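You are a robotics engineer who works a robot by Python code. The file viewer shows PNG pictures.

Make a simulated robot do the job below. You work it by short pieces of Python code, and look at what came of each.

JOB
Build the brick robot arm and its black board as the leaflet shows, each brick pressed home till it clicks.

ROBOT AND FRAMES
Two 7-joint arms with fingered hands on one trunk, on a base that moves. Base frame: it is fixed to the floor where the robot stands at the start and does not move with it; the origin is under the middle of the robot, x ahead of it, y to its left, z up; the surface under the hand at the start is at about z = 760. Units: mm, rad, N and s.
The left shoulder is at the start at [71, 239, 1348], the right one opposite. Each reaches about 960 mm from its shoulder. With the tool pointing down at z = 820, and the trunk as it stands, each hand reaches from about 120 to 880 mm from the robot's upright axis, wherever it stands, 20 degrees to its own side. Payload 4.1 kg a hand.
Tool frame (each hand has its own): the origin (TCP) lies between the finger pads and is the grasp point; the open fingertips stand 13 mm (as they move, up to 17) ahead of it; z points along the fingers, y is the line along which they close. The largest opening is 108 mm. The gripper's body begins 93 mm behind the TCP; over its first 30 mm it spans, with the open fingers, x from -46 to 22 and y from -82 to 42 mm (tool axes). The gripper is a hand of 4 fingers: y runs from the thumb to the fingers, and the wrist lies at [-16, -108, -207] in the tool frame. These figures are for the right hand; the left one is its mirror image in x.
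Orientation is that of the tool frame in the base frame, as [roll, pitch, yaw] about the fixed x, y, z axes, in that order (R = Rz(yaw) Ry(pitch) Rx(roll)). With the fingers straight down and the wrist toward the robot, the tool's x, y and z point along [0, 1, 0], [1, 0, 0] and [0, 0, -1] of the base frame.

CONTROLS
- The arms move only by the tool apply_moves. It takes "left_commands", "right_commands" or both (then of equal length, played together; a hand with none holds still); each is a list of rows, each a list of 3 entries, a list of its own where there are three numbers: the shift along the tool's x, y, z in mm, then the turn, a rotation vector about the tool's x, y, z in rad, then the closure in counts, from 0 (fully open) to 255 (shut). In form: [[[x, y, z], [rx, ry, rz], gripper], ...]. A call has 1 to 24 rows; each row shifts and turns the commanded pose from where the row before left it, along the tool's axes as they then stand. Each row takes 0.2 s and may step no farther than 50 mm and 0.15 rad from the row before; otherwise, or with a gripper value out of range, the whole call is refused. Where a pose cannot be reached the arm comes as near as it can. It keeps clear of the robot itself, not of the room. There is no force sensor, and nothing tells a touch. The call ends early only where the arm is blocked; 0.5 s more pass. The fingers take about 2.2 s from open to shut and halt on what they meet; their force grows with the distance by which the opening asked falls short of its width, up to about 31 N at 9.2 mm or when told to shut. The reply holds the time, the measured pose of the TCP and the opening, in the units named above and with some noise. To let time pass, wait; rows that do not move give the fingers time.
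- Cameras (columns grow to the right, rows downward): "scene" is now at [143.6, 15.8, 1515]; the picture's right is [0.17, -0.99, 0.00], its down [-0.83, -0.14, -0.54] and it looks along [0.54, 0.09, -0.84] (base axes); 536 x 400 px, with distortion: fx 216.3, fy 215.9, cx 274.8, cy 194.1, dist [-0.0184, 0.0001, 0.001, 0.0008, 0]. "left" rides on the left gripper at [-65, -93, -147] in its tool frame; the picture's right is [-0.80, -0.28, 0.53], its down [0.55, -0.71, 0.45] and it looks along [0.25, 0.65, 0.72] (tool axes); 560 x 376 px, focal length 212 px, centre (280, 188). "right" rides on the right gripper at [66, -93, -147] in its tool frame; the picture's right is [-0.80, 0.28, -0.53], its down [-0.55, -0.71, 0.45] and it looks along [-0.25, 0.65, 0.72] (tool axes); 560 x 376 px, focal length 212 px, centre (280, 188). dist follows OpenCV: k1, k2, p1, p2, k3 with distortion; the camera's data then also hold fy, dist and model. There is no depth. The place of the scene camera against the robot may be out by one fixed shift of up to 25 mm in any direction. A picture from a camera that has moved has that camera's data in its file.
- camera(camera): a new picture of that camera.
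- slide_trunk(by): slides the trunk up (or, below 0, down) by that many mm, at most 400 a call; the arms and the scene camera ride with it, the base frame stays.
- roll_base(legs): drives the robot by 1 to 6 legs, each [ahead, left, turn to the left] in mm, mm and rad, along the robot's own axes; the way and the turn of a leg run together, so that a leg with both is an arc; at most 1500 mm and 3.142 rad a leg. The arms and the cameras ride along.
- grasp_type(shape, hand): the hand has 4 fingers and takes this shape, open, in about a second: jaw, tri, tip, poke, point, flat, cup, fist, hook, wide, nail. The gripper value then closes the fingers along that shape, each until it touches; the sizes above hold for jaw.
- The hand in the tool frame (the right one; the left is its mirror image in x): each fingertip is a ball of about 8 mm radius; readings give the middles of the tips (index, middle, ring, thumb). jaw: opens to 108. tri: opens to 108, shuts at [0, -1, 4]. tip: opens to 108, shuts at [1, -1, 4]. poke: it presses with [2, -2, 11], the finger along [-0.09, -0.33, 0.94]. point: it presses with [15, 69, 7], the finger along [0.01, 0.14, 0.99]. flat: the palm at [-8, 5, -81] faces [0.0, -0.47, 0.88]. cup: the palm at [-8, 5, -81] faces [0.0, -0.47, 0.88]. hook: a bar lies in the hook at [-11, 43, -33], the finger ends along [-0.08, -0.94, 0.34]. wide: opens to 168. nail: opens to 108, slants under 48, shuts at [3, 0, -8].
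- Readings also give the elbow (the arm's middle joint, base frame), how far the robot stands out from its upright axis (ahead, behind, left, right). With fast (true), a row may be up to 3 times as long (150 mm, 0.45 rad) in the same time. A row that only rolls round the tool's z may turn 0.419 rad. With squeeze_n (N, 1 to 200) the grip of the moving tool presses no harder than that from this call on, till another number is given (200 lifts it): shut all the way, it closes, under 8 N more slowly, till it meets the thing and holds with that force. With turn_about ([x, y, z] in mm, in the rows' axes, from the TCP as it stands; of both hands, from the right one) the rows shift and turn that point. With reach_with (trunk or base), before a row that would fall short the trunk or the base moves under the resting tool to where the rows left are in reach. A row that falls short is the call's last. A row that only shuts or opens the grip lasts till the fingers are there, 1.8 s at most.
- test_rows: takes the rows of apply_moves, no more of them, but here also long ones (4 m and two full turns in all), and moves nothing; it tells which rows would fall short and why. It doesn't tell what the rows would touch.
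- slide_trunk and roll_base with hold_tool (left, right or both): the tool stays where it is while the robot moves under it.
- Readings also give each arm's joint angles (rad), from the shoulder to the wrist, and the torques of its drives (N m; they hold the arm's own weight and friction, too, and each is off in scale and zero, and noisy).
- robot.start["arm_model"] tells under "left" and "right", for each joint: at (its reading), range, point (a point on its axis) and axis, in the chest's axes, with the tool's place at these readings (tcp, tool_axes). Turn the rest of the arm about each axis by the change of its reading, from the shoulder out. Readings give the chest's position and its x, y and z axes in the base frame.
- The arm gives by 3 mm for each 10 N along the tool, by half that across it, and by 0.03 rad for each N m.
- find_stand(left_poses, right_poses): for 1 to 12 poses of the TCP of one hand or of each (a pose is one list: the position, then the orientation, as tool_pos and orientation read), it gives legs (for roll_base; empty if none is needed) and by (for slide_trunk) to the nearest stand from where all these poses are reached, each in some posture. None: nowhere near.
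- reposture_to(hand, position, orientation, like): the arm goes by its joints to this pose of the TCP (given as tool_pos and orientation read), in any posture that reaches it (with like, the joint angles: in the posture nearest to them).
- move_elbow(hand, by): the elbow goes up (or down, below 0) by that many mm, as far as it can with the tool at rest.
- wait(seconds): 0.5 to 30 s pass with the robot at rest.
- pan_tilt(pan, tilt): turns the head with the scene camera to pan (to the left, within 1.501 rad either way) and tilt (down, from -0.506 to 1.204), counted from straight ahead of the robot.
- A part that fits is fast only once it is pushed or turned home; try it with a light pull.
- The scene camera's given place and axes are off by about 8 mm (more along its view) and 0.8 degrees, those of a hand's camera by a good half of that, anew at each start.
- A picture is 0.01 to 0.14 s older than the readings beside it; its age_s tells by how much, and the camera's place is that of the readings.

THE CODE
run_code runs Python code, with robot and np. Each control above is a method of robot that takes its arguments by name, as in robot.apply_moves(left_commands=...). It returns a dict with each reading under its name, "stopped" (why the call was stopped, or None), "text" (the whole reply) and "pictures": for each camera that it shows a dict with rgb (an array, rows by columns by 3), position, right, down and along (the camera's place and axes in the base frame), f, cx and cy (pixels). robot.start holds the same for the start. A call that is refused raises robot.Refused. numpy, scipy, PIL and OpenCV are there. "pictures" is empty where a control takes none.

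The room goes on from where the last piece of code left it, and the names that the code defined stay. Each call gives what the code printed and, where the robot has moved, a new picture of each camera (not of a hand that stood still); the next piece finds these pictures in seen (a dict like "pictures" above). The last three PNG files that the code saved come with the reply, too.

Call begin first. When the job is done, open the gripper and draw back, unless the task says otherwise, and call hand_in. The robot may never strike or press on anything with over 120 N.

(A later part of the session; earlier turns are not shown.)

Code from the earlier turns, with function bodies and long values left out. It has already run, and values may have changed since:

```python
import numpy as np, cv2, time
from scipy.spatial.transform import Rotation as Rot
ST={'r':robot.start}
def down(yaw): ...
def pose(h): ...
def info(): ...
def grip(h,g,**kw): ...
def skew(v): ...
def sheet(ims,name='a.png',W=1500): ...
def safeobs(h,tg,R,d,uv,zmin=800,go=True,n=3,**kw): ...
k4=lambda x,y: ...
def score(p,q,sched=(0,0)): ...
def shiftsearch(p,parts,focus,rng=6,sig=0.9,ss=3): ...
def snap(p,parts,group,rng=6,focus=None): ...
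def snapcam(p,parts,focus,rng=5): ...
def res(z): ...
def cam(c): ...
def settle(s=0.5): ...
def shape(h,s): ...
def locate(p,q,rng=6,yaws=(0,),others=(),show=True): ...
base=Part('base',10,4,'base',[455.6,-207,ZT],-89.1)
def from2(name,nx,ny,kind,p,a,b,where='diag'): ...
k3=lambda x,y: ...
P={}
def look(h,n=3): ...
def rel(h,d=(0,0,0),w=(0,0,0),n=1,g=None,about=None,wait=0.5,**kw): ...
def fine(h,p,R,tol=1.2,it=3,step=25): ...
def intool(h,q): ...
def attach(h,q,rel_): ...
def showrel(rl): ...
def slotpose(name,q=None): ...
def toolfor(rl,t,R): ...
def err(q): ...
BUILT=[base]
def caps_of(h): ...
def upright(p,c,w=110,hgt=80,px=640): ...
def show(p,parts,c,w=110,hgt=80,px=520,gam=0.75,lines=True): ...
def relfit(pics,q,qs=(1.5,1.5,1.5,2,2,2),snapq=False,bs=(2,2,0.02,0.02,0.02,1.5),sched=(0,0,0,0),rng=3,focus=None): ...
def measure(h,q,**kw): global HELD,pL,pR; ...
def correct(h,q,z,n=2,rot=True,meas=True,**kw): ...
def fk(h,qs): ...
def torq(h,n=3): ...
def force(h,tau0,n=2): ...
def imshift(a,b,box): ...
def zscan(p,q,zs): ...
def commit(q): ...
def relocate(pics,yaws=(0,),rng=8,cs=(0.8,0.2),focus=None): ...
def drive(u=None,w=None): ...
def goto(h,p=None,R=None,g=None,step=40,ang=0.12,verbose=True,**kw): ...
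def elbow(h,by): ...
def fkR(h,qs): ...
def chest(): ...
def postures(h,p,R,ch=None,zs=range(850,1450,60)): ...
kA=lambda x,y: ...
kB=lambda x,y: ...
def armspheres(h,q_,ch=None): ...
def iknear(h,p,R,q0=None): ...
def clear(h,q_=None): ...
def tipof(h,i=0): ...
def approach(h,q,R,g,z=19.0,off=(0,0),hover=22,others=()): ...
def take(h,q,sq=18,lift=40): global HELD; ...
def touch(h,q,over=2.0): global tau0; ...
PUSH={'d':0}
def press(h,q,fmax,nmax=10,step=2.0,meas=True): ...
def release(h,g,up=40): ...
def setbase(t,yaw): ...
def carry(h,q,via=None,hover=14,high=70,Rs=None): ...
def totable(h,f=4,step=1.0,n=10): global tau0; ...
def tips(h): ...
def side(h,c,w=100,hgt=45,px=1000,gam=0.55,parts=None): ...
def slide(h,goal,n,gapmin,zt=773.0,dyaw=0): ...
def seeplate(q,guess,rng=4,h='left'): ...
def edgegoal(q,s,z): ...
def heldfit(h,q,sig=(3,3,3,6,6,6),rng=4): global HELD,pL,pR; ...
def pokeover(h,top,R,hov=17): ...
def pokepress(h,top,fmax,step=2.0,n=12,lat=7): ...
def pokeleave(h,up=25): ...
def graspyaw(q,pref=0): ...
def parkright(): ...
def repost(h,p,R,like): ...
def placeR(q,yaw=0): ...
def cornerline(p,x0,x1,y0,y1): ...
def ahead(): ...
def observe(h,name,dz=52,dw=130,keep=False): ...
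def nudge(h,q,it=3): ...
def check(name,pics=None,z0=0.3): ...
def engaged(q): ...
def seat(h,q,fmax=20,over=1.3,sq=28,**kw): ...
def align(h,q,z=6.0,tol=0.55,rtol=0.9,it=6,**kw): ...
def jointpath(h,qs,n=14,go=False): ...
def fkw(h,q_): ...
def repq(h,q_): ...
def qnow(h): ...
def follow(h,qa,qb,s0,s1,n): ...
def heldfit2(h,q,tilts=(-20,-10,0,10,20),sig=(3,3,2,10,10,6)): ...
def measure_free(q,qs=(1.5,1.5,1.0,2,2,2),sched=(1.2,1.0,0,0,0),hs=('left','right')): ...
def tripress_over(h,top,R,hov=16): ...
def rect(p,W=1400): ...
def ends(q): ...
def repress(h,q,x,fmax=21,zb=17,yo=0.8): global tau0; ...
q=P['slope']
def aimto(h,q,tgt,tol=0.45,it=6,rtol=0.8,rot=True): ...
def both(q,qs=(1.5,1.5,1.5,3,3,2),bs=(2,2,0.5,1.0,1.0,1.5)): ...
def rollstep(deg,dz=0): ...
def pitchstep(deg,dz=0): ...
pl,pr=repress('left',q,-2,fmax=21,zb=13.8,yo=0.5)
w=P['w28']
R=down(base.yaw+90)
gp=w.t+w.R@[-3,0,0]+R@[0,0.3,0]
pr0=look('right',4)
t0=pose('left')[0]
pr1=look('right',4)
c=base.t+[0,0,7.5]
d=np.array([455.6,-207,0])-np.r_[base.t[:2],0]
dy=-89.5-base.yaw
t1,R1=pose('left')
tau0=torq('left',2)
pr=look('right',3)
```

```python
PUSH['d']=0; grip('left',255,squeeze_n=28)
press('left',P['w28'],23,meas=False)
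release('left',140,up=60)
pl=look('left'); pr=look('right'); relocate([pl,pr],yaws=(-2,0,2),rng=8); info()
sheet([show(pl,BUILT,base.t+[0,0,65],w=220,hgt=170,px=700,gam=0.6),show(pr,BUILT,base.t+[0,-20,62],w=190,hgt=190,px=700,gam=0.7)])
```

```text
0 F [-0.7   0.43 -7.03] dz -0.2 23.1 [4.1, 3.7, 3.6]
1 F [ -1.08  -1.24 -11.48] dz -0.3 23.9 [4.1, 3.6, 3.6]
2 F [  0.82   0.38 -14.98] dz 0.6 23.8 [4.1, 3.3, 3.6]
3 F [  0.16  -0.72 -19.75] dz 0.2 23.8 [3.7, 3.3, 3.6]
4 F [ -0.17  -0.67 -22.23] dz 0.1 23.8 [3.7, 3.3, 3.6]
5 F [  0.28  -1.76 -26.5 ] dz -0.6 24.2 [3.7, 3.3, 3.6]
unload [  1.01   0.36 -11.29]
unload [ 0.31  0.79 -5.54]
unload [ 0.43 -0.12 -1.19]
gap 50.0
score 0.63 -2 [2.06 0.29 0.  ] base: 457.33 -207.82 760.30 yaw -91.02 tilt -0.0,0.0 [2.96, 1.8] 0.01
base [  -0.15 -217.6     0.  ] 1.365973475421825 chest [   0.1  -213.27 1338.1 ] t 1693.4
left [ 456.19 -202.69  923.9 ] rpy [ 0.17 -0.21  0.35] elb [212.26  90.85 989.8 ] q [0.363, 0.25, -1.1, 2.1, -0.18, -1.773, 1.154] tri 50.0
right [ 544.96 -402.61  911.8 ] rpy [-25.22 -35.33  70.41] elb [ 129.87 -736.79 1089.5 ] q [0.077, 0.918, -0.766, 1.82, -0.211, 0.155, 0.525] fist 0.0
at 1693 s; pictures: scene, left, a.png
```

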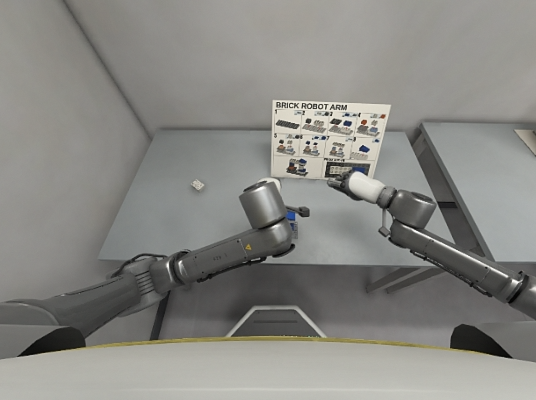

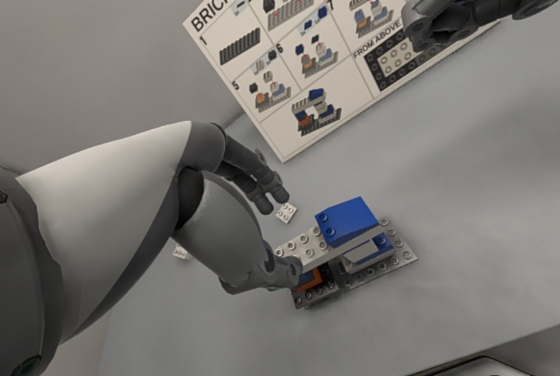

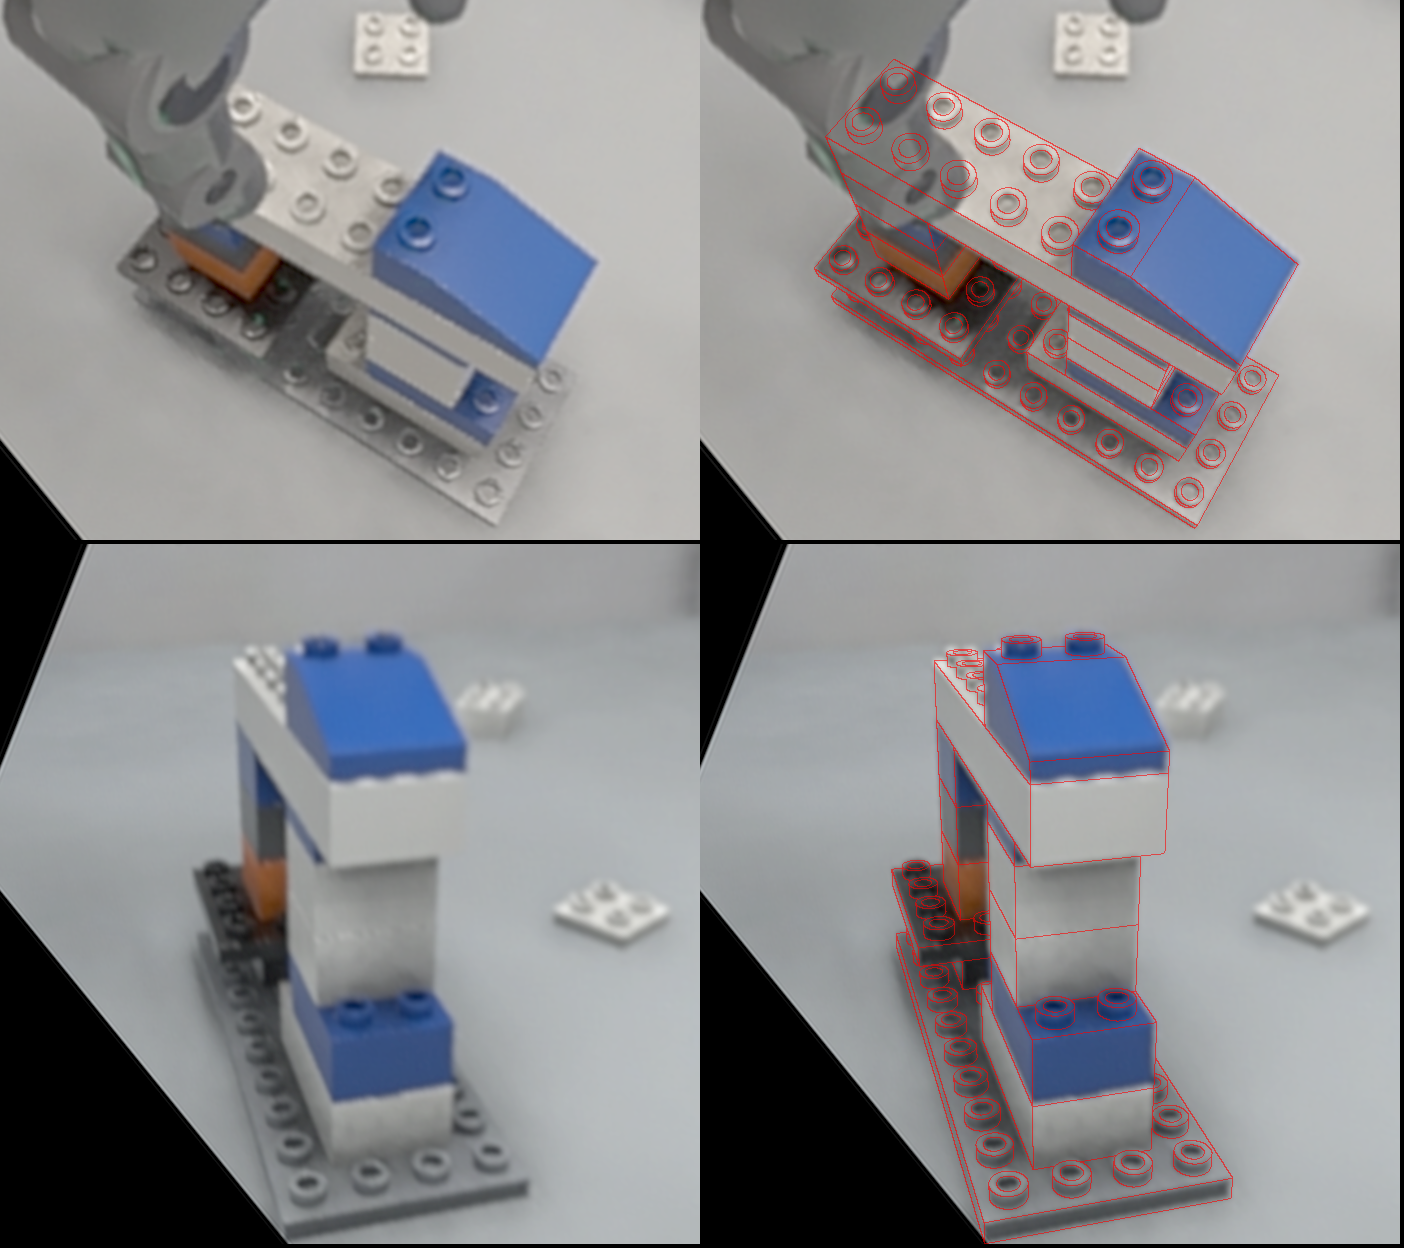

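```python
t,R=pose('left'); goto('left',np.r_[t[:2],960],R); goto('left',np.array([530,-10,950.]),down(-25))
observe('left','orange',dz=55,dw=135); info()
pl=look('left',6); snapcam(pl,BUILT,[b.name for b in BUILT],4)
sheet([show(pl,BUILT,base.t+[0,10,62],w=190,hgt=190,px=740,gam=0.55)])
```

```text
left at [ 454.06 -200.84  960.7 ] err [-2.13  1.85  0.7 ] rot [-1. -2. -0.] gap 50.0
left at [533.11 -11.61 946.5 ] err [ 3.11 -1.61 -3.5 ] rot [-4.  4.  4.] gap 50.0
left leaflet 260 palm | back wall 450 palm | side wall 104 elbow | table 94 cam [0.19, 0.864, -0.958, 1.731, 0.354, 0.171, -0.056]
base [  -0.15 -217.6     0.  ] 1.365973475421825 chest [   0.19 -212.35 1338.4 ] t 1702.2
left [544.19 -22.15 846.1 ] rpy [ 25.2  -34.83 -70.22] elb [ 138.61  303.   1081.6 ] q [0.19, 0.864, -0.958, 1.731, 0.354, 0.171, -0.056] fist 0.0
right [ 544.66 -401.25  911.6 ] rpy [-25.2  -35.28  70.55] elb [ 131.34 -738.43 1094.2 ] q [0.077, 0.918, -0.766, 1.817, -0.211, 0.157, 0.525] fist 0.0
at 1702 s; pictures: scene, left, a.png
```

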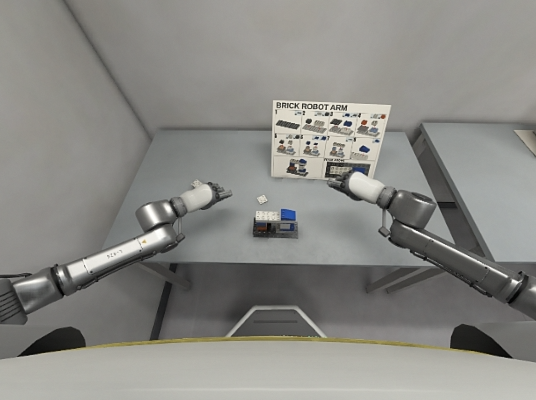

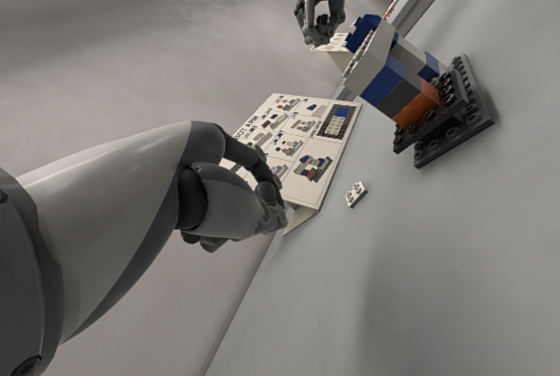

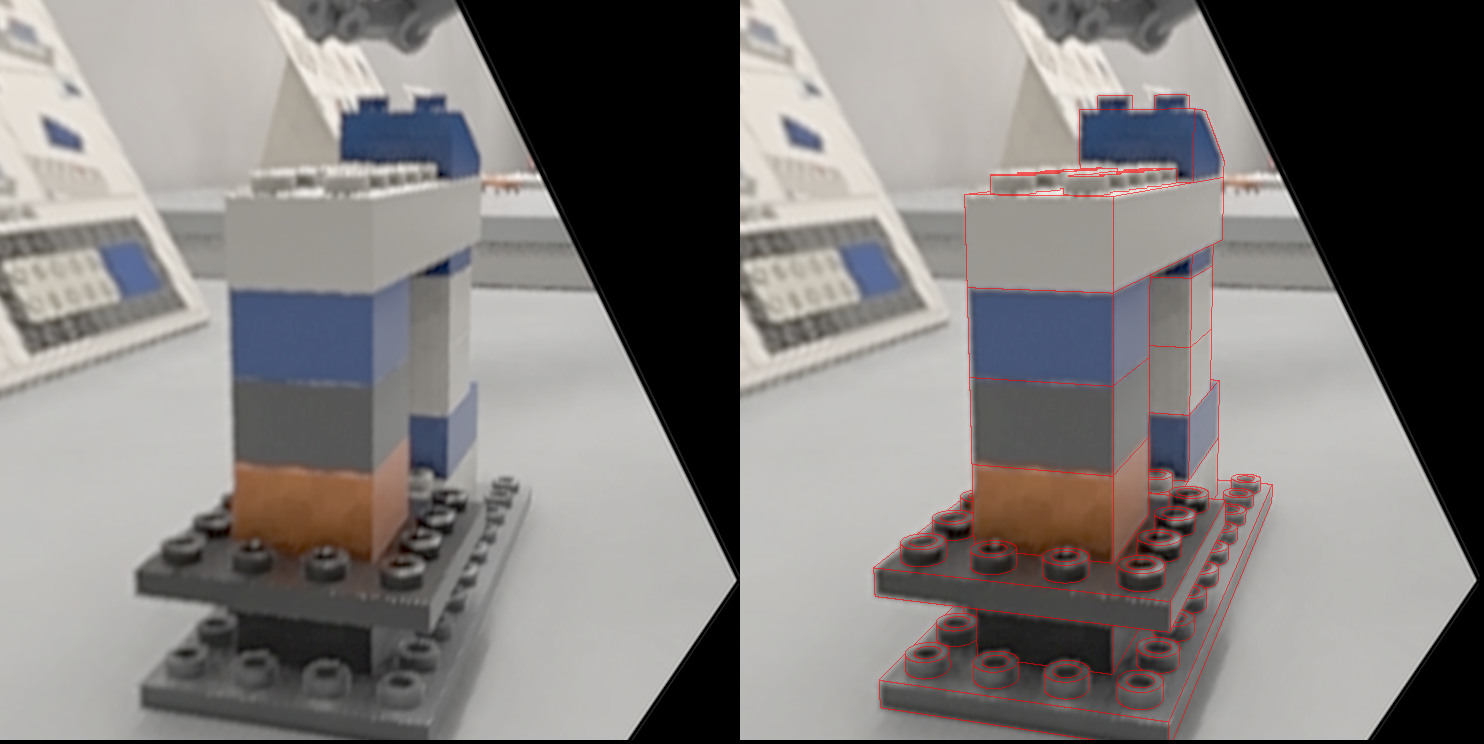

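```python
t,R=pose('left'); goto('left',t+[-10,20,90],R,step=30); goto('left',np.array([470,60,980.]),down(-25),step=30,ang=0.09)
t,R=pose('right'); goto('right',t+[-20,-60,40],R,step=30); parkright()
shape('left','jaw'); shape('right','jaw'); grip('left',0,squeeze_n=200); grip('right',0,squeeze_n=200)
settle(4); info(); print(clear('left')); print(clear('right'))
pl=look('left',4); pr=look('right',4)
relocate([pl,pr],yaws=(0,),rng=5)
ims=[show(pl,BUILT,base.t+[0,0,60],w=240,hgt=200,px=600,gam=0.6,lines=False),show(pr,BUILT,base.t+[0,0,60],w=240,hgt=200,px=600,gam=0.7,lines=False)]
sheet(ims)
```

```text
left at [531.41  -0.65 936.7 ] err [-2.78  1.5   0.6 ] rot [-2.  4. -1.] gap 0.0
left at [471.83  57.41 982.1 ] err [ 1.83 -2.59  2.1 ] rot [-3. -7. -2.] gap 0.0
right at [ 525.18 -462.53  950.1 ] err [ 0.45 -1.47 -1.4 ] rot [0. 0. 0.] gap 0.0
base [  -0.15 -217.6     0.  ] 1.365973475421825 chest [  -1.83 -212.43 1335.8 ] t 1717.1
left [471.56  55.92 982.5 ] rpy [ -0.    -0.44 -25.09] elb [ 139.09  361.41 1152.6 ] q [0.201, 1.089, -0.637, 2.41, 0.564, -1.129, 0.679] jaw 104.4
right [ 398.1  -578.22  929.5 ] rpy [-0.23 -0.03 19.94] elb [  63.82 -829.1  1279.6 ] q [-0.213, 1.477, -0.66, 2.346, 0.182, -0.618, 1.059] jaw 103.2
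leaflet 374 palm | back wall 475 palm | side wall 48 elbow | table 263 palm
leaflet 304 palm | back wall 547 palm | side wall 1005 cam | table 208 palm
score 0.79 0 [-2.03 -0.2   0.  ] base: 456.22 -206.89 760.31 yaw -90.89 tilt -0.0,0.0 [3.64, 2.08] 0.03
at 1717 s; pictures: scene, right, left, a.png
```

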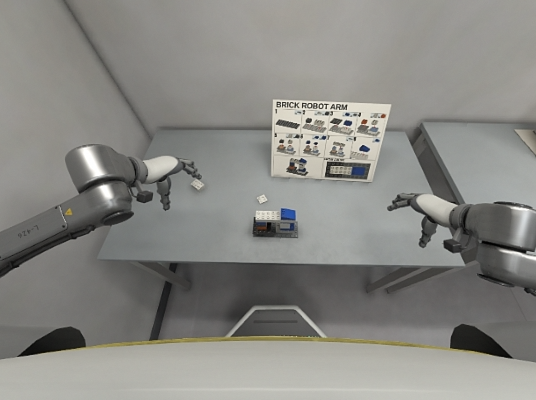

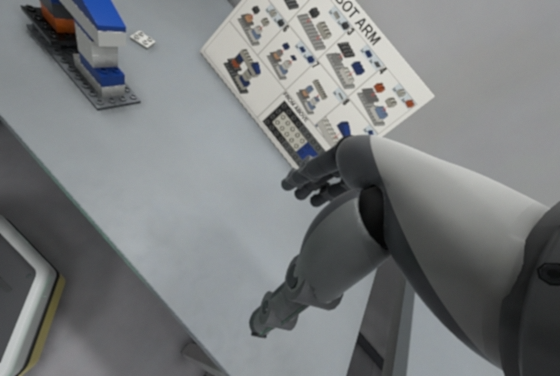

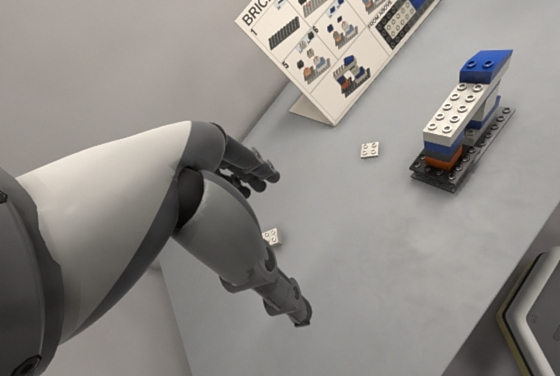

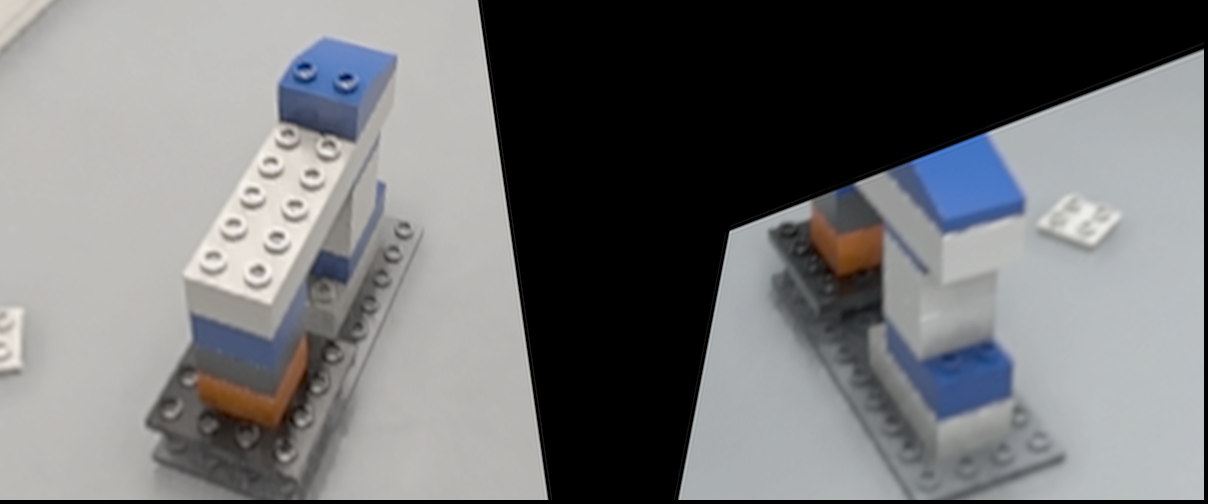

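Request:
hand_in()

```text
Handed in.
```

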